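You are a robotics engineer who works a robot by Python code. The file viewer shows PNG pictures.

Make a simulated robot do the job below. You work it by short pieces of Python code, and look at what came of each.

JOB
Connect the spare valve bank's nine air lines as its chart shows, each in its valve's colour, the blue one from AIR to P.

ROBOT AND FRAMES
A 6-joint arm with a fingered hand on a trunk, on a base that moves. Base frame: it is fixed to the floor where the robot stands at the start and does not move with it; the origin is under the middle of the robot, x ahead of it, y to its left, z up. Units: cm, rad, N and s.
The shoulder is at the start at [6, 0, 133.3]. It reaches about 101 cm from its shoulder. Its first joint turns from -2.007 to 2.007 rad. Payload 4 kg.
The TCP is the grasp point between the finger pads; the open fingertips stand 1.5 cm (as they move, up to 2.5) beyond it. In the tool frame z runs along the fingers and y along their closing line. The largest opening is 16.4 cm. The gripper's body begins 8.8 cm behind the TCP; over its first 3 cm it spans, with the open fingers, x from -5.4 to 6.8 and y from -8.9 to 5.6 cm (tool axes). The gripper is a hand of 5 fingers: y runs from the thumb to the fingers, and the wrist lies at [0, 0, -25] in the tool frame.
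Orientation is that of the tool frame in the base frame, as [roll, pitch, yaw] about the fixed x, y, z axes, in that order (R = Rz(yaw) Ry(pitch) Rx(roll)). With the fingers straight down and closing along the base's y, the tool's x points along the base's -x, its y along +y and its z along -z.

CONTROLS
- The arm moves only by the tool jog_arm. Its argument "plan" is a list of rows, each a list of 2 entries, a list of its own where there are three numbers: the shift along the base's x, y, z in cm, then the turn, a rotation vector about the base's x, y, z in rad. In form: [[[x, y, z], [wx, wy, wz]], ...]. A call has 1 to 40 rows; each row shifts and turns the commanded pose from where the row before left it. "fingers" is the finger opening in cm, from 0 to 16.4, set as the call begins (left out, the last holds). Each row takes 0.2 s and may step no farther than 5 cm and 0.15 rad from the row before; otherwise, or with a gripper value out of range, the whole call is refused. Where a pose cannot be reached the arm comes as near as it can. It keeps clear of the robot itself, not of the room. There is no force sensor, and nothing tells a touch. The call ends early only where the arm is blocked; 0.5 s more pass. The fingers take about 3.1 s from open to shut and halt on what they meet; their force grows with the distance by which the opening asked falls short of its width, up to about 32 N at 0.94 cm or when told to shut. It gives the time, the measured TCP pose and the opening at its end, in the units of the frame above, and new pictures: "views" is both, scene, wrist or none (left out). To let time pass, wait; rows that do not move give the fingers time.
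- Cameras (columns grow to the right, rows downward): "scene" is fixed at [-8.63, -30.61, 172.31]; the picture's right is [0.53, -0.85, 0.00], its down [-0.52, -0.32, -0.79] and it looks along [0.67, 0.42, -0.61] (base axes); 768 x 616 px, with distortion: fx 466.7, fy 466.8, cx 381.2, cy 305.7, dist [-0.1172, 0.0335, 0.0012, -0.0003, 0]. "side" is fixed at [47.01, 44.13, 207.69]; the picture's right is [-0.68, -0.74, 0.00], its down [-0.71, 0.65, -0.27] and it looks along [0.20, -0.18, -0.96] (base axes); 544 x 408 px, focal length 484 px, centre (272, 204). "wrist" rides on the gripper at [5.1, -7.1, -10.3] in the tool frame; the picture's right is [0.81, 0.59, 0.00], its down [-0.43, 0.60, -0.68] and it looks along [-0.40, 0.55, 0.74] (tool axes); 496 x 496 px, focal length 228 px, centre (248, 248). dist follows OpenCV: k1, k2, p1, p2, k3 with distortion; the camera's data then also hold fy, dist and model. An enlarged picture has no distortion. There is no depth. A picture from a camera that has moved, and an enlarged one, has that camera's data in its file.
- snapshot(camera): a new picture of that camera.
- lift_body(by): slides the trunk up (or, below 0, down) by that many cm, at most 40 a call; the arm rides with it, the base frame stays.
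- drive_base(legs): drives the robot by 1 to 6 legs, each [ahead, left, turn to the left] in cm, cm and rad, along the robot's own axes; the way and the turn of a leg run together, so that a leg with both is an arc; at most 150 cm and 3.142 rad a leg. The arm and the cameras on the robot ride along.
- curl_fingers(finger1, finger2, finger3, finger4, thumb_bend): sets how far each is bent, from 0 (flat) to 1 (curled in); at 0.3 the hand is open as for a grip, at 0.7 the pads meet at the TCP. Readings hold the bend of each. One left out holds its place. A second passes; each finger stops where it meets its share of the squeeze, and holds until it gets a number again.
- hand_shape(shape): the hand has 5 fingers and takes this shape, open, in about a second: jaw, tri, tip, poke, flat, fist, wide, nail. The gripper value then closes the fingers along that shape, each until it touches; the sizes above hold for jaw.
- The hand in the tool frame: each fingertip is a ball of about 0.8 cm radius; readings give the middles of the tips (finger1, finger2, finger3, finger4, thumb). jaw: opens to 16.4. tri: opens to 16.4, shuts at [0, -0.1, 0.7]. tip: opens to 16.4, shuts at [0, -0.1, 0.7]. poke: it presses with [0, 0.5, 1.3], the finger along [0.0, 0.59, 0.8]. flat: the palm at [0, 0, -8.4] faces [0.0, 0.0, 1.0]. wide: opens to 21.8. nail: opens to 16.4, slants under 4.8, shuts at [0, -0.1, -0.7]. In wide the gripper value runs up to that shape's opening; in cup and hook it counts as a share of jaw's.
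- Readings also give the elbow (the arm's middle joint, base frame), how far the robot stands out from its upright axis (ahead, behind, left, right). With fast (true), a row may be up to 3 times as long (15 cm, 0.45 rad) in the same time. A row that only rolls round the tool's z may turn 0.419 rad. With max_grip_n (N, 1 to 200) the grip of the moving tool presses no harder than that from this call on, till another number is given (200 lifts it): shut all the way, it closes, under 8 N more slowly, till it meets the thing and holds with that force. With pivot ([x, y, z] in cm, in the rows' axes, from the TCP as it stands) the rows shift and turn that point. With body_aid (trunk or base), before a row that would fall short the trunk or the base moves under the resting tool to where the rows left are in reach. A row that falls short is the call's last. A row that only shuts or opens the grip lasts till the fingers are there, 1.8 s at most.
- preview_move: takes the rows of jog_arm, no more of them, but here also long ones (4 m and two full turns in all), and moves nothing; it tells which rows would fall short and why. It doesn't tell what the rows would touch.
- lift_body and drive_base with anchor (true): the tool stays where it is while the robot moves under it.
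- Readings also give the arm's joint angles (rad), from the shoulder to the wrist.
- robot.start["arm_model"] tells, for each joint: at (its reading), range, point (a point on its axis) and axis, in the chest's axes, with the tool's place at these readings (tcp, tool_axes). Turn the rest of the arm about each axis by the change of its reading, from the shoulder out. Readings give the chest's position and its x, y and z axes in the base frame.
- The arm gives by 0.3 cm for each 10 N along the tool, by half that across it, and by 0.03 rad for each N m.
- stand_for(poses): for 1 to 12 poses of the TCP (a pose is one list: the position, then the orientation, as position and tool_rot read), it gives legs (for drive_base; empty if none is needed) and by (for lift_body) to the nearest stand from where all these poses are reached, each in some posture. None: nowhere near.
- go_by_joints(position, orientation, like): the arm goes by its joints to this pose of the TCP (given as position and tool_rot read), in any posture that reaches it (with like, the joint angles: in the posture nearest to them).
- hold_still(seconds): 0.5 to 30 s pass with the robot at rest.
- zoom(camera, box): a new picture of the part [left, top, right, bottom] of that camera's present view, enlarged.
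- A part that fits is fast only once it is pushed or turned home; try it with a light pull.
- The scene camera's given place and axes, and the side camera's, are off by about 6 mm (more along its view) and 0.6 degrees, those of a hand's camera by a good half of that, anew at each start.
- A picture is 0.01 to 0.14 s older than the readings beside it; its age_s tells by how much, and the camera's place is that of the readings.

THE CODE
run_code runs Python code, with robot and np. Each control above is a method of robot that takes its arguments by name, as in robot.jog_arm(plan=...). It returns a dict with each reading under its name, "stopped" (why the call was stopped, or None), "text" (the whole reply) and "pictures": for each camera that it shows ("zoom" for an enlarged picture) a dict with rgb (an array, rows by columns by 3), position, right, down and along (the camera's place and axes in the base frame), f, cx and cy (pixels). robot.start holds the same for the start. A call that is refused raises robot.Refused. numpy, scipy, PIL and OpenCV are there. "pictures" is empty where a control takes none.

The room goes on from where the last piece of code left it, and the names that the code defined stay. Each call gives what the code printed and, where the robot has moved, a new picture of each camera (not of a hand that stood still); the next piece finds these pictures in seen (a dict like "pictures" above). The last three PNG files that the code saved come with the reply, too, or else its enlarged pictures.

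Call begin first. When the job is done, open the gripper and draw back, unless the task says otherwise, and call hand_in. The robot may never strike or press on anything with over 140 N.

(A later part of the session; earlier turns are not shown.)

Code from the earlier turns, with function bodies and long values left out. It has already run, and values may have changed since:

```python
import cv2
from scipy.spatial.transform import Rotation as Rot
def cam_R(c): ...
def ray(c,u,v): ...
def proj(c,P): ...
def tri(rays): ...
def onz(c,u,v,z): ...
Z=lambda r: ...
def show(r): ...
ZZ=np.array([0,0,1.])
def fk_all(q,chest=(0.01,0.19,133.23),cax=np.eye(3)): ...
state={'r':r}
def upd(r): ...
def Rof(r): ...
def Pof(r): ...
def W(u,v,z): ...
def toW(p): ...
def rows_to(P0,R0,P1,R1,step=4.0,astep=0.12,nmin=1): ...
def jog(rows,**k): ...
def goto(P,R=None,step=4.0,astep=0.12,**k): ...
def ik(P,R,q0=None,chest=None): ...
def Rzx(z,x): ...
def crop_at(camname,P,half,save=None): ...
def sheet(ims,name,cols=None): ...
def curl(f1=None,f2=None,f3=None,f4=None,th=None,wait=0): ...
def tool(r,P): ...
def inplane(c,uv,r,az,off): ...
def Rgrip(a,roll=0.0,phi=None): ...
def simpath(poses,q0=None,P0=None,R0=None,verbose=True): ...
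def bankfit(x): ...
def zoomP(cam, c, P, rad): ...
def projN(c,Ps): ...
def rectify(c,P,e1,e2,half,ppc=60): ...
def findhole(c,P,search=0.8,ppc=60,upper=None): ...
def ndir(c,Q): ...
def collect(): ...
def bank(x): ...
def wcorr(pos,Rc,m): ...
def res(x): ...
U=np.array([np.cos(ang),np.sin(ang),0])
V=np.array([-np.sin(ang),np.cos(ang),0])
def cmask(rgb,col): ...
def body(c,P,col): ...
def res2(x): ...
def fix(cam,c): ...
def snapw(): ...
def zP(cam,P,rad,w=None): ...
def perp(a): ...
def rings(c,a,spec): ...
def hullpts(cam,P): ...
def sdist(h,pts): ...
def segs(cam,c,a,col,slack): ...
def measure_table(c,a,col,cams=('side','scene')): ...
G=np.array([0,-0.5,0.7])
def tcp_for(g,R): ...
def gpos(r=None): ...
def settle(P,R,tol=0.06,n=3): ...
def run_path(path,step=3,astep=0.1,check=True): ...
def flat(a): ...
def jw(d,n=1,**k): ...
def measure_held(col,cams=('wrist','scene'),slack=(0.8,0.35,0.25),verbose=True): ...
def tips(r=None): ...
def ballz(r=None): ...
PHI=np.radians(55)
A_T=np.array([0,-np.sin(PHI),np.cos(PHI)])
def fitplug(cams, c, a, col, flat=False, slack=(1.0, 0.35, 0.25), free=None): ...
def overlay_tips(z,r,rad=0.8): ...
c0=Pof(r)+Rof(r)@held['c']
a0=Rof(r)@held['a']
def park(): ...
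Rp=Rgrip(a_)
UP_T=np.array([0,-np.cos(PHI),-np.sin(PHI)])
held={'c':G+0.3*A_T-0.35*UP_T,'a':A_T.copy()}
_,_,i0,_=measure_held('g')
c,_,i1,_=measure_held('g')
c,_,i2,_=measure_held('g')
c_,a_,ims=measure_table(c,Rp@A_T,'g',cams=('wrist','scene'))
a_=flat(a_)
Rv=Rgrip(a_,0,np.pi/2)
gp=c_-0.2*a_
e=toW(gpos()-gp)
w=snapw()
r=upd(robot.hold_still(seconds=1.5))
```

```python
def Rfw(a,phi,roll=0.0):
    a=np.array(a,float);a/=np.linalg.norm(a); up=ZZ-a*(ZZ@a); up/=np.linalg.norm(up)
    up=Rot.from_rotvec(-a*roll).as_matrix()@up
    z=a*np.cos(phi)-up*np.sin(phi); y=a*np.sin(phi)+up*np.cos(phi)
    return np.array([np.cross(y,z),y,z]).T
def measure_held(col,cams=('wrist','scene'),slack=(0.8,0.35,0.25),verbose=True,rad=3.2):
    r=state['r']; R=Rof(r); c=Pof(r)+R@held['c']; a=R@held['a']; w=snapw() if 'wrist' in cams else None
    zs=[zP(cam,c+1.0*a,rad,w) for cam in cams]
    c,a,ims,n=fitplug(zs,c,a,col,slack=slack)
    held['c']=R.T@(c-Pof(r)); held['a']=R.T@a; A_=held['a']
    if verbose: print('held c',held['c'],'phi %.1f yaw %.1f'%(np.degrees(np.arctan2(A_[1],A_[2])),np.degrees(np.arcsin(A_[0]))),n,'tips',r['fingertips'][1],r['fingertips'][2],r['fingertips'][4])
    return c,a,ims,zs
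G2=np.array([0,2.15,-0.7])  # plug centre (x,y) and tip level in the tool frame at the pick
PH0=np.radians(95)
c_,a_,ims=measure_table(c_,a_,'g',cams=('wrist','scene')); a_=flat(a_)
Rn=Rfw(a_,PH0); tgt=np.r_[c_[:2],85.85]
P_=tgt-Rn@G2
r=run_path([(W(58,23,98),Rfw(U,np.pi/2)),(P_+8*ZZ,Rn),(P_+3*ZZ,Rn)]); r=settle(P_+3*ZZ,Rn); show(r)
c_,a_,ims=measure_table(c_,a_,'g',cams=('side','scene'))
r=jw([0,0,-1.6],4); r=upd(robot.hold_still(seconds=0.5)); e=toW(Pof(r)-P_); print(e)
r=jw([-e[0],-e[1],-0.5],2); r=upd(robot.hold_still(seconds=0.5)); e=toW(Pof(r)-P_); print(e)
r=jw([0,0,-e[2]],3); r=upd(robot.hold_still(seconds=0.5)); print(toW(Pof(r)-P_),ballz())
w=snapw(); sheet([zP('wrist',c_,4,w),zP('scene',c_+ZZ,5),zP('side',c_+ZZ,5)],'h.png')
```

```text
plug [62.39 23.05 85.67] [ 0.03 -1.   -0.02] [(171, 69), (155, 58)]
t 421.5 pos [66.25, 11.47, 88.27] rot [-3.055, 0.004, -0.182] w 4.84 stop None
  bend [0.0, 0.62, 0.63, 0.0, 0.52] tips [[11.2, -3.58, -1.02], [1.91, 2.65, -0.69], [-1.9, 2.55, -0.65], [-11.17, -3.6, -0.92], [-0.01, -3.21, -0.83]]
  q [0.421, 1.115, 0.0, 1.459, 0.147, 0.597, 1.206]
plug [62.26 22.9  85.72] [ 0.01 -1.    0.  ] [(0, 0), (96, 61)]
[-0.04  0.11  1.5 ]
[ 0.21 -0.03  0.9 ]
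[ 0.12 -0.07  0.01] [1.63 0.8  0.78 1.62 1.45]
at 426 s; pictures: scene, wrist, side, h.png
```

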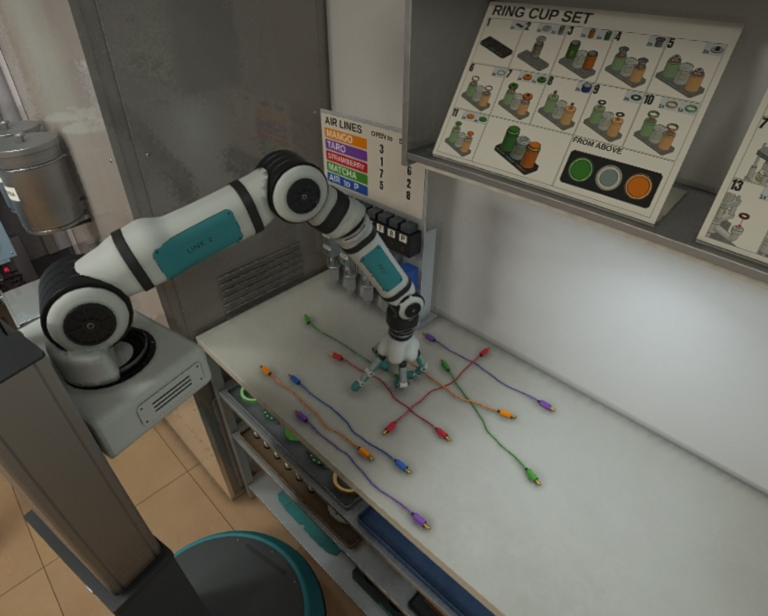

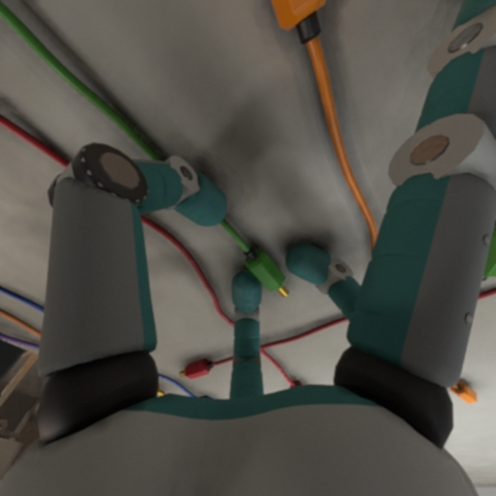

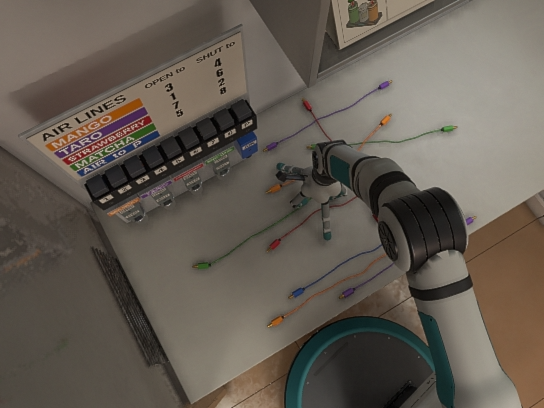

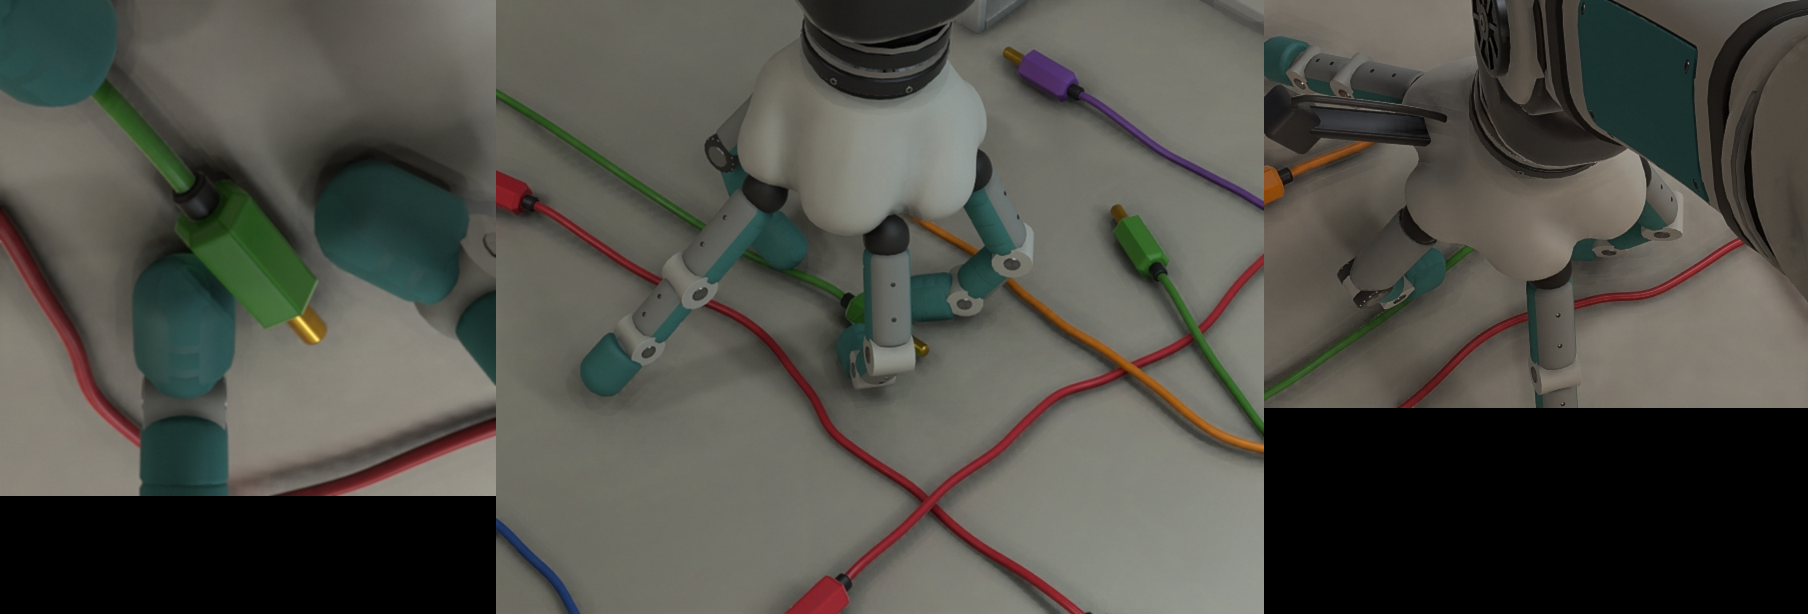

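```python
r=jw([-0.2,0,0],1)
r=jw([0,0,0],1,fingers=1.4); r=upd(robot.hold_still(seconds=0.5)); print(toW(Pof(r)-P_),ballz()); show(r)
held={'c':np.array([0,1.9,-0.5]),'a':np.array([0,np.sin(PH0),np.cos(PH0)])}
c,a,i0,z0=measure_held('g')
r=jw([0,0,3],6); r=upd(robot.hold_still(seconds=0.5))
c,a,i1,z1_=measure_held('g'); print(toW(c))
r=upd(robot.hold_still(seconds=5))
c,a,i2,z2_=measure_held('g'); print(toW(c))
sheet(i0+i1+i2+z2_,'h.png',6)
```

```text
[0.   0.03 0.13] [2.04 1.15 1.17 1.88 1.39]
t 428.7 pos [66.28, 11.4, 85.47] rot [-3.055, 0.004, -0.18] w 1.42 stop None
  bend [0.0, 0.73, 0.72, 0.0, 0.61] tips [[11.55, -3.67, -1.3], [1.17, 0.92, -0.77], [-1.24, 1.09, -0.79], [-11.35, -3.71, -1.05], [0.06, -1.38, -0.8]]
  q [0.422, 1.18, 0.0, 1.417, 0.154, 0.571, 1.196]
held c [-0.24  2.32 -0.55] phi 88.7 yaw -1.9 [(87, 44), (0, 61)] tips [1.17, 0.92, -0.77] [-1.24, 1.09, -0.79] [0.06, -1.38, -0.8]
held c [-0.43  3.14 -0.  ] phi 96.9 yaw 9.3 [(0, 0), (38, 0)] tips [0.85, 1.32, -0.81] [-0.88, 1.11, -0.68] [0.0, -1.48, -0.8]
[62.01 22.22 88.13]
held c [-0.24  3.59  0.08] phi 86.4 yaw 9.9 [(0, 0), (0, 0)] tips [0.85, 1.32, -0.81] [-0.88, 1.11, -0.68] [0.0, -1.48, -0.8]
[62.22 21.78 88.02]
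at 436 s; pictures: scene, wrist, side, h.png
```

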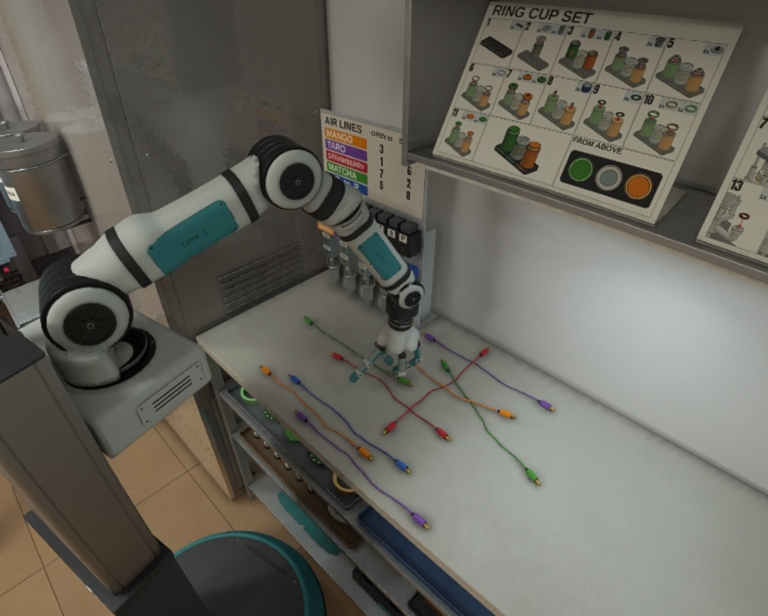

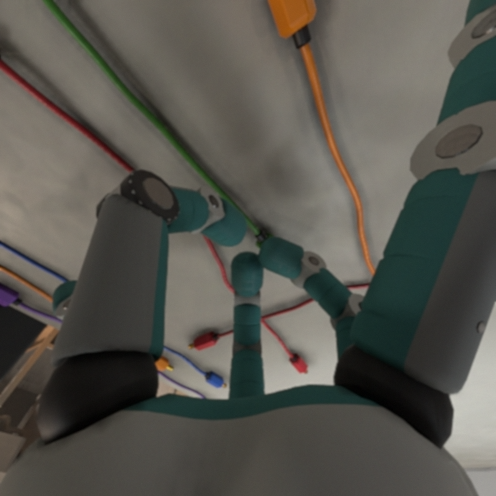

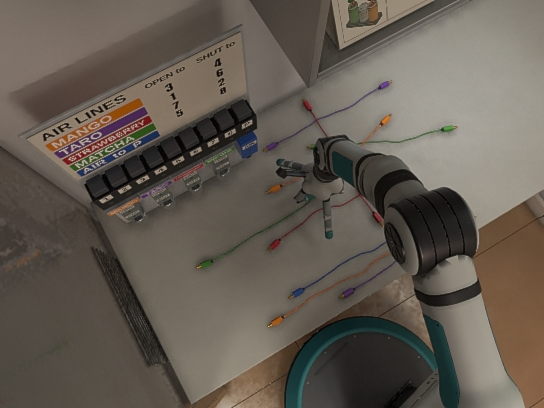

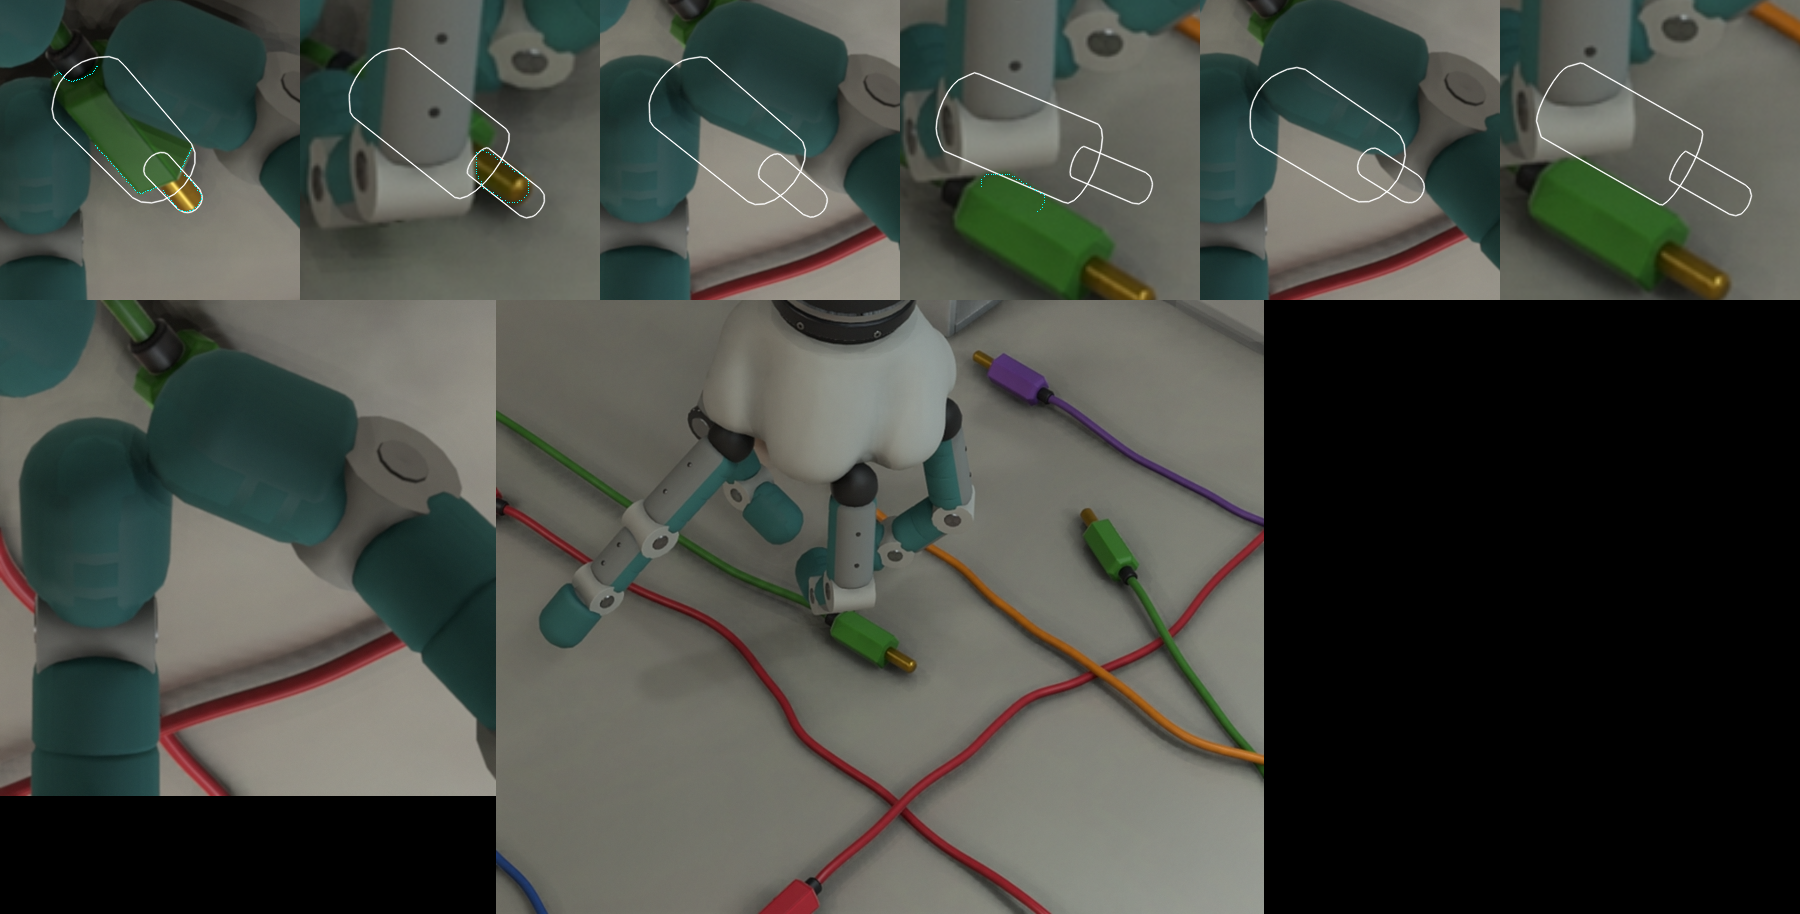

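```python
r=jw([0,0,0],1,fingers=4.8); r=upd(robot.hold_still(seconds=0.5))
c_,a_,ims=measure_table(c_,a_,'g',cams=('wrist','scene')); a_=flat(a_)
G2=np.array([0,1.9,-0.72]); PH0=np.radians(94)
Rn=Rfw(a_,PH0); tgt=np.r_[c_[:2],85.8]; P_=tgt-Rn@G2
r=run_path([(P_+2*ZZ,Rn)]); r=settle(P_+2*ZZ,Rn)
r=jw([0,0,-1.5],4); r=upd(robot.hold_still(seconds=0.5)); e=toW(Pof(r)-P_); print(e)
r=jw([-e[0],-e[1],-e[2]+0.25],2,fingers=3.4); r=upd(robot.hold_still(seconds=0.5)); e=toW(Pof(r)-P_); print(e,ballz())
r=jw([0,0,-e[2]-0.05],2); r=upd(robot.hold_still(seconds=0.5)); print(toW(Pof(r)-P_),ballz())
held={'c':np.array([0,1.9,-0.6]),'a':np.array([0,np.sin(PH0),np.cos(PH0)])}
c,a,i0,z0=measure_held('g',cams=('wrist',))
r=jw([0,0,-0.05],1,fingers=1.8); r=upd(robot.hold_still(seconds=0.5)); print(toW(Pof(r)-P_),ballz())
c,a,i1,z0=measure_held('g',cams=('wrist',))
r=jw([0,0,2],6); r=upd(robot.hold_still(seconds=0.5))
c,a,i2,z2_=measure_held('g'); print(toW(c))
sheet(i0+i1+i2+z2_,'h.png',4)
```

```text
plug [62.15 21.92 85.7 ] [ 0.05 -1.   -0.01] [(146, 0), (125, 55)]
[ 0.07 -0.08  0.53]
[-0.07 -0.13  0.13] [1.18 1.08 1.06 1.42 1.41]
[-0.06 -0.06  0.09] [1.56 0.85 0.96 1.7  1.19]
held c [-1.27  3.28  1.39] phi 121.0 yaw 13.5 [(114, 66)] tips [1.52, 2.02, -0.7] [-1.56, 2.01, -0.8] [-0.04, -2.42, -0.72]
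[-0.1   0.14  0.26] [1.66 1.08 1.02 1.46 1.2 ]
held c [-0.45  2.99  0.42] phi 99.6 yaw 1.9 [(122, 49)] tips [1.31, 1.5, -0.72] [-1.3, 1.43, -0.65] [0.07, -2.18, -0.58]
held c [-0.1   2.72 -0.33] phi 82.7 yaw -7.0 [(95, 37), (0, 52)] tips [1.34, 1.49, -0.58] [-1.15, 1.25, -0.76] [-0.06, -1.78, -0.71]
[62.04 21.2  87.35]
at 452 s; pictures: scene, wrist, side, h.png
```

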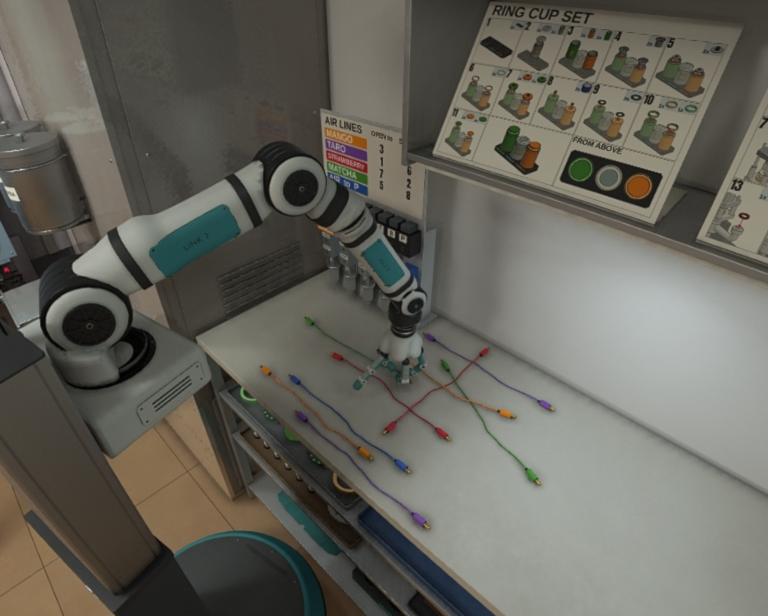

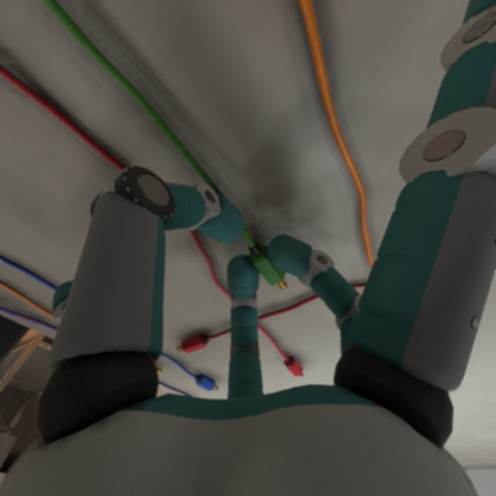

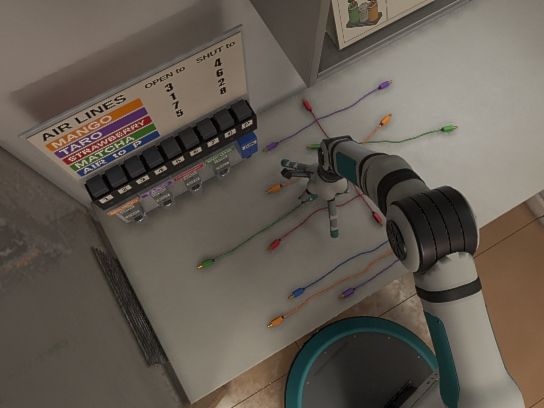

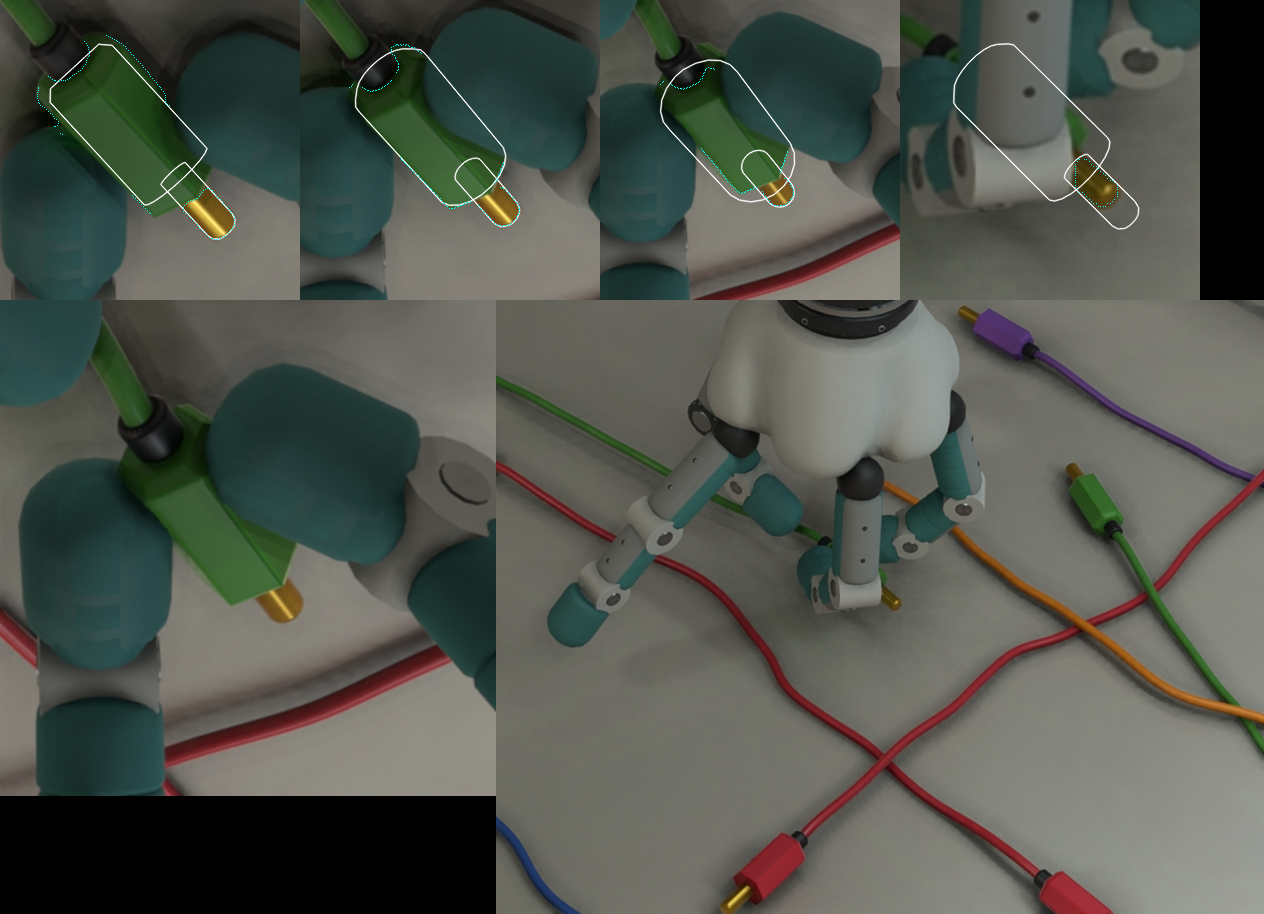

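```python
r=curl(th=0.3,wait=0.5); show(r)
r=jw([0,2,7],8); r=upd(robot.hold_still(seconds=0.5)); show(r)
w=snapw(); c=Pof(r)+Rof(r)@np.array([0,1,0])
sheet([zP('wrist',c,5,w),zP('scene',c+W(0,4,-1),10)],'h.png')
```

```text
t 453.2 pos [65.68, 10.16, 87.21] rot [-3.07, 0.004, -0.165] w 11.14 stop None
  bend [0.0, 0.7, 0.71, 0.0, 0.31] tips [[11.27, -3.76, -1.1], [1.34, 1.49, -0.58], [-1.15, 1.25, -0.76], [-11.27, -3.6, -1.06], [0.01, -9.18, 0.69]]
  q [0.44, 1.138, 0.0, 1.447, 0.126, 0.581, 1.189]
t 455.6 pos [66.05, 12.08, 94.24] rot [-3.07, 0.004, -0.165] w 11.14 stop None
  bend [0.0, 0.7, 0.71, 0.0, 0.31] tips [[11.27, -3.76, -1.1], [1.34, 1.49, -0.58], [-1.15, 1.25, -0.76], [-11.27, -3.6, -1.06], [0.01, -9.18, 0.69]]
  q [0.407, 0.97, 0.0, 1.557, 0.117, 0.639, 1.234]
at 456 s; pictures: scene, wrist, side, h.png
```

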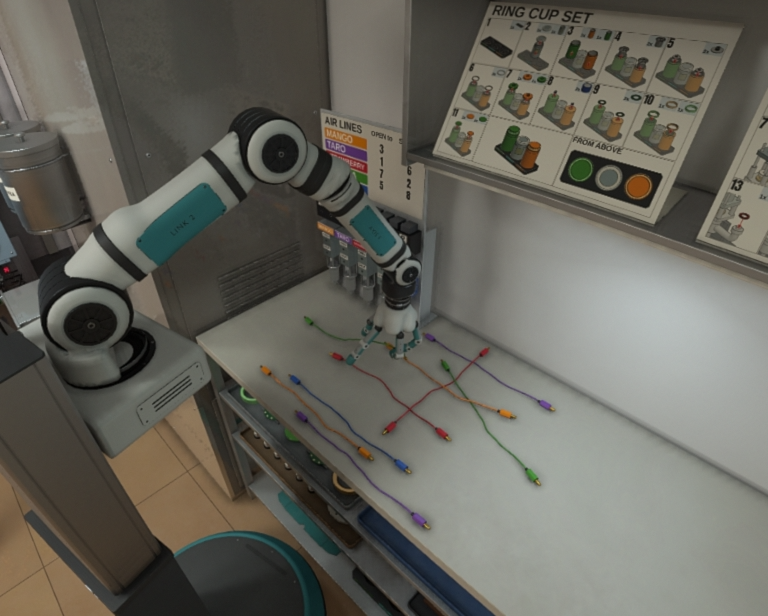

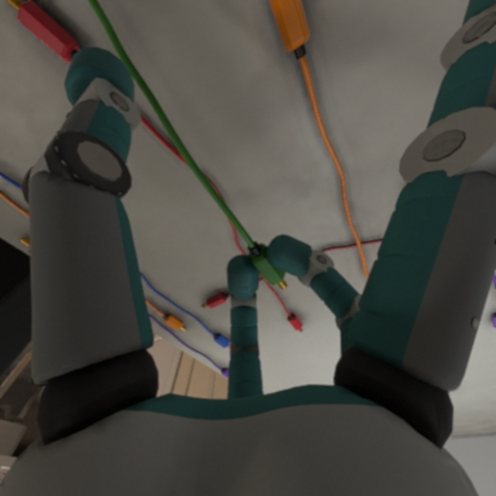

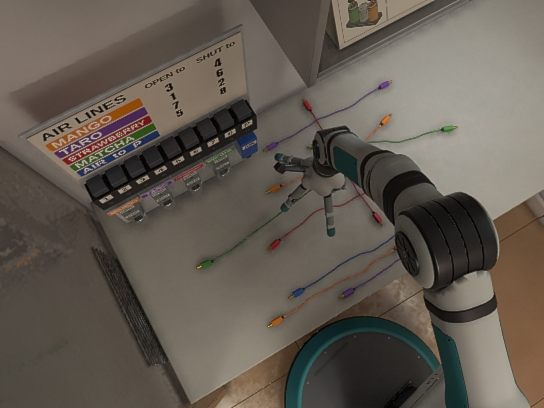

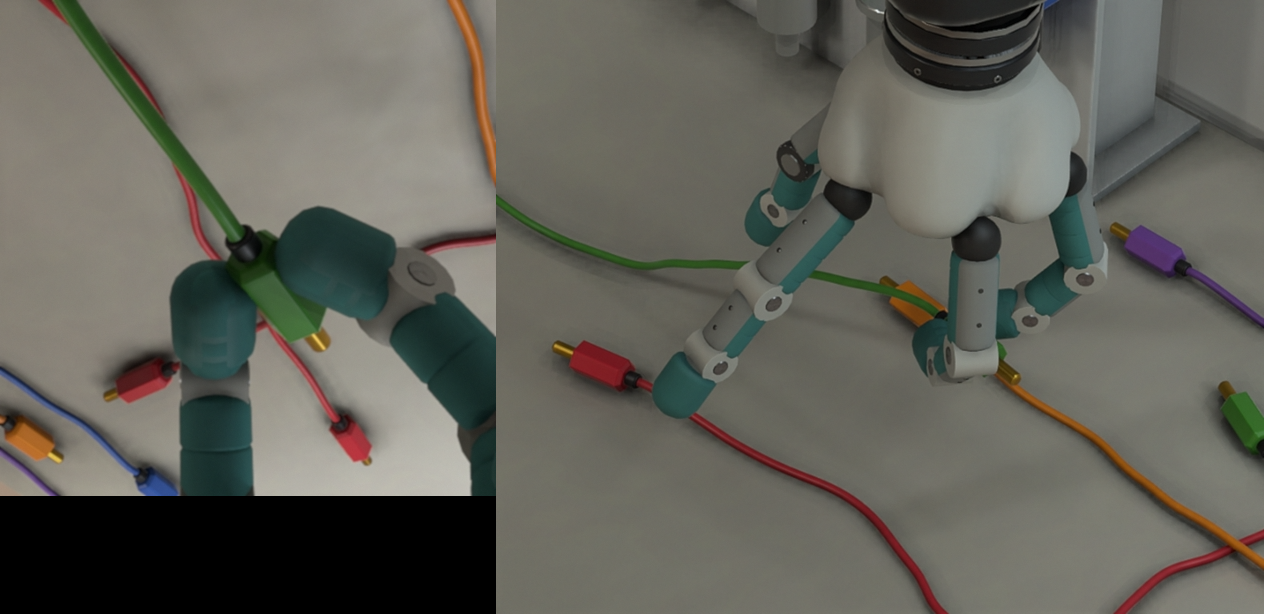

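```python
r=jw([0,0,-4],4)
ims=[]
for b_ in [0.66,0.72,0.77,0.82]:
    r=curl(f1=b_,f4=b_,wait=1.0); print(b_,r['bend'],r['fingertips'])
    w=snapw(); c=Pof(r)+Rof(r)@np.array([0,1,0])
    ims+=[cv2.resize(zP('wrist',c,3.5,w)['rgb'],(400,400)),cv2.resize(zP('scene',c,4)['rgb'],(500,400))]
sheet(ims,'h.png',4)
```

```text
0.66 [0.46, 0.7, 0.71, 0.47, 0.31] [[5.21, -1.66, 1.32], [1.34, 1.49, -0.58], [-1.15, 1.25, -0.76], [-5.12, -1.62, 1.29], [0.03, -9.29, 0.63]]
0.72 [0.63, 0.7, 0.71, 0.63, 0.31] [[1.85, -0.66, 0.99], [1.34, 1.49, -0.58], [-1.15, 1.25, -0.76], [-1.87, -0.61, 0.96], [0.03, -9.29, 0.63]]
0.77 [0.73, 0.7, 0.71, 0.73, 0.31] [[0.38, -0.2, 0.2], [1.23, 1.46, -0.72], [-1.25, 1.24, -0.65], [-0.33, -0.12, 0.21], [0.03, -9.29, 0.63]]
0.82 [0.73, 0.71, 0.71, 0.73, 0.31] [[0.38, -0.2, 0.2], [1.23, 1.46, -0.72], [-1.27, 1.34, -0.8], [-0.33, -0.12, 0.21], [0.03, -9.29, 0.63]]
at 465 s; pictures: scene, wrist, side, h.png
```

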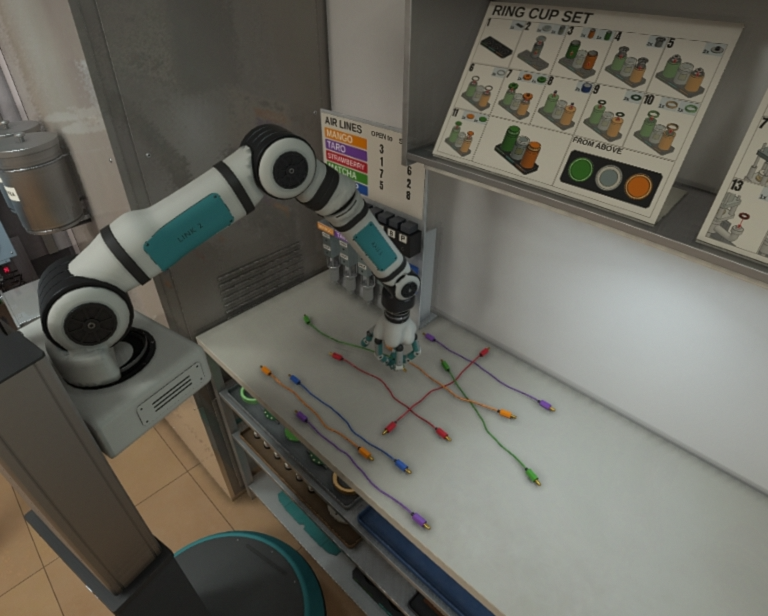

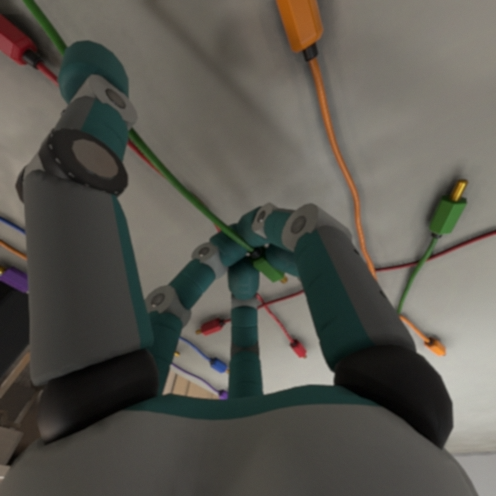

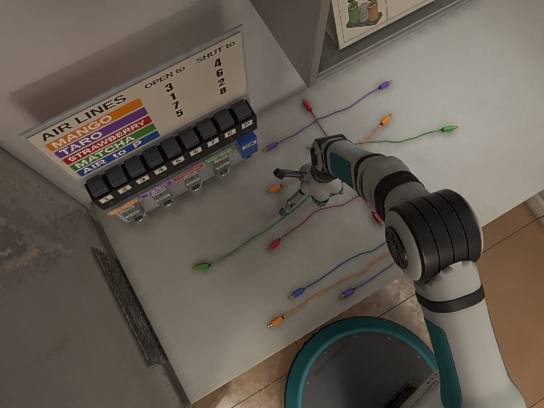

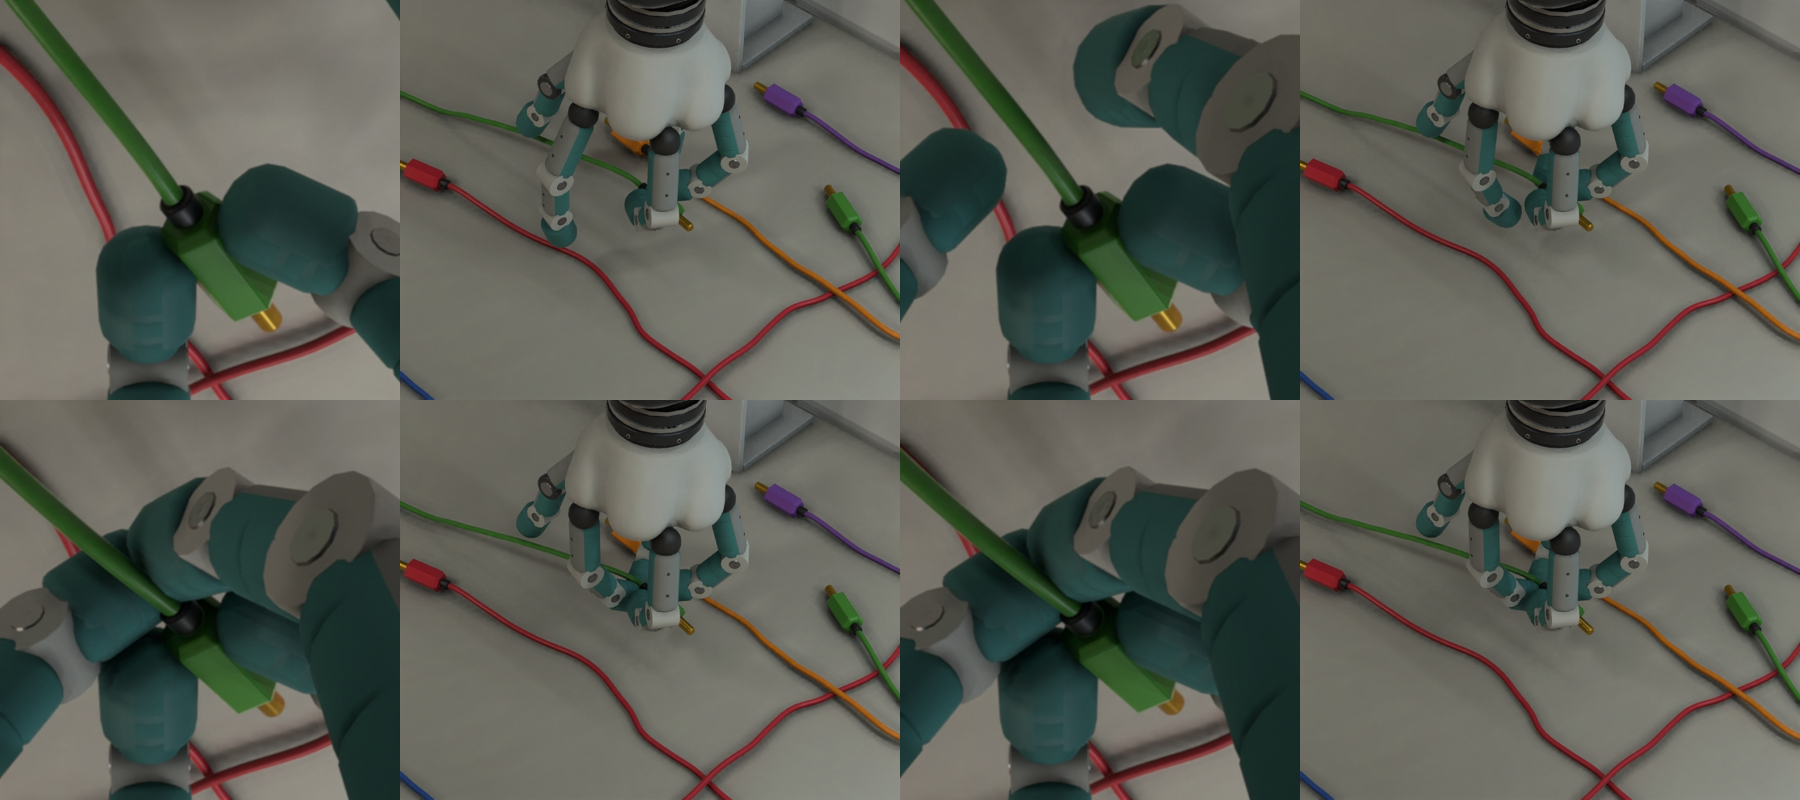

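```python
ims=[]
r=curl(f1=0.55,wait=0.5)
for b_ in [0.77,0.81,0.85,0.9]:
    r=curl(f4=b_,wait=1.0); print(b_,r['bend'],r['fingertips'])
    w=snapw(); c=Pof(r)+Rof(r)@np.array([0,1,0])
    ims+=[cv2.resize(zP('wrist',c,3.5,w)['rgb'],(400,400)),cv2.resize(zP('scene',c,4)['rgb'][100:500,130:630],(500,400))]
sheet(ims,'h.png',4)
```

```text
0.77 [0.55, 0.69, 0.73, 0.76, 0.31] [[3.67, -1.14, 0.64], [1.32, 1.63, -0.62], [-1.03, 1.03, -0.84], [0.21, 0.08, -0.02], [0.03, -9.29, 0.63]]
0.81 [0.55, 0.69, 0.73, 0.76, 0.31] [[3.67, -1.14, 0.64], [1.32, 1.63, -0.62], [-0.97, 1.12, -1.01], [0.24, -0.04, -0.26], [0.03, -9.29, 0.63]]
0.85 [0.55, 0.69, 0.73, 0.76, 0.31] [[3.67, -1.14, 0.64], [1.32, 1.63, -0.62], [-1.02, 1.01, -1.02], [0.34, -0.09, -0.27], [0.03, -9.29, 0.63]]
0.9 [0.55, 0.69, 0.73, 0.76, 0.31] [[3.67, -1.14, 0.64], [1.32, 1.63, -0.62], [-1.02, 1.01, -1.02], [0.34, -0.09, -0.27], [0.03, -9.29, 0.63]]
at 474 s; pictures: scene, wrist, side, h.png
```

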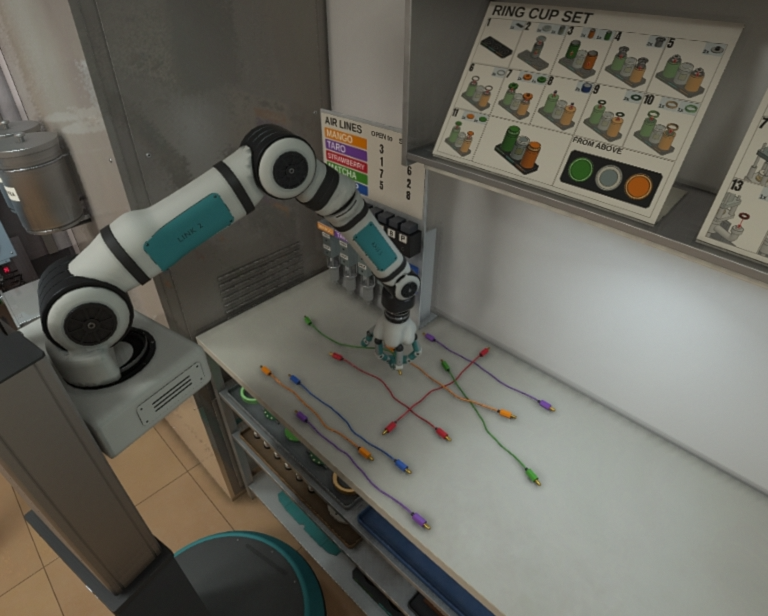

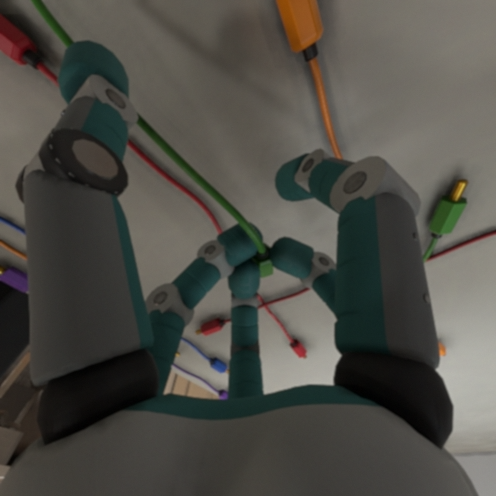

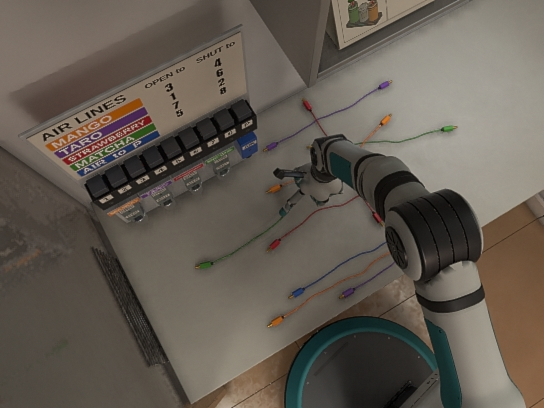

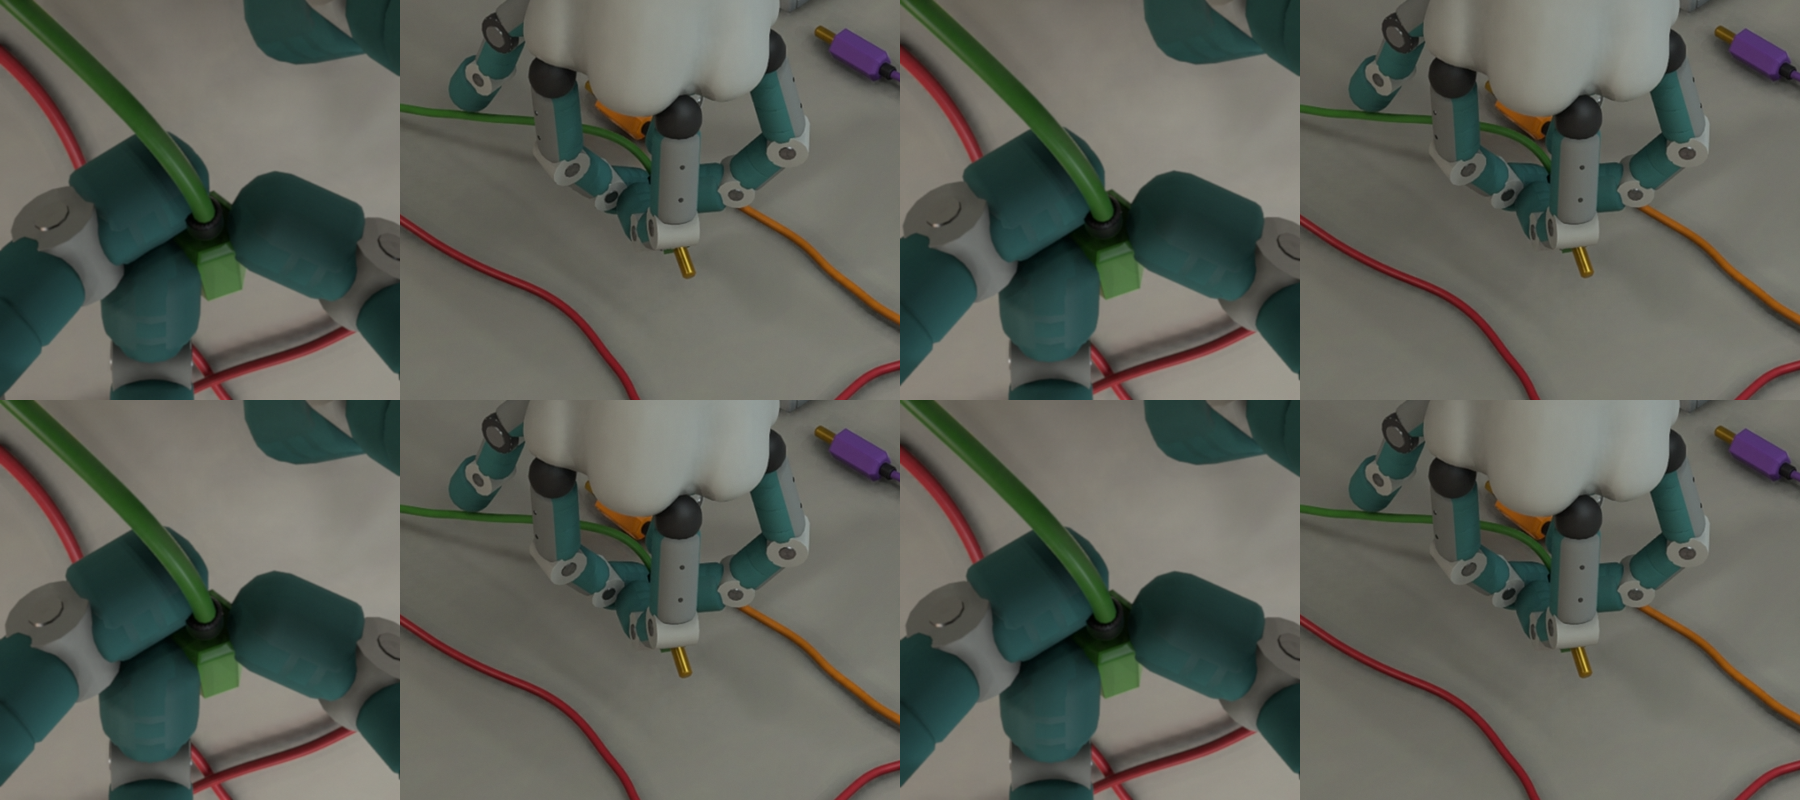

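```python
r=curl(f1=0.45,f4=0.77,wait=0.5); print(r['fingertips'])
GP=np.array([0,1.35,-0.7])
ph=np.radians(35); R1=Rfw(-V,ph); P1=W(58,26,99)-R1@GP
r=run_path([(P1,R1)],step=2,astep=0.06); r=upd(robot.hold_still(seconds=1)); show(r)
held={'a':np.array([0,np.sin(ph),np.cos(ph)])}; held['c']=GP+0.8*held['a']
c,a,ims,zs=measure_held('g',cams=('side','scene'),slack=(1.2,0.6,0.3,0.25))
sheet(ims+zs,'h.png',2)
```

```text
[[5.65, -1.82, 0.73], [1.32, 1.83, -0.67], [-1.02, 1.1, -0.92], [0.25, 0.1, -0.09], [0.03, -9.29, 0.63]]
t 481.0 pos [62.17, 13.07, 97.71] rot [2.183, -0.005, -0.209] w 7.83 stop None
  bend [0.45, 0.69, 0.73, 0.76, 0.31] tips [[5.65, -1.82, 0.73], [1.32, 1.83, -0.67], [-1.01, 1.12, -1.04], [0.25, 0.1, -0.09], [0.03, -9.29, 0.63]]
  q [0.0, 1.061, 0.0, 1.642, -1.119, 1.1, 2.667]
held c [0.18 1.9  0.16] phi 45.3 yaw -20.2 [(76, 33), (49, 38)] tips [1.32, 1.83, -0.67] [-1.01, 1.12, -1.04] [0.03, -9.29, 0.63]
at 481 s; pictures: scene, wrist, side, h.png
```

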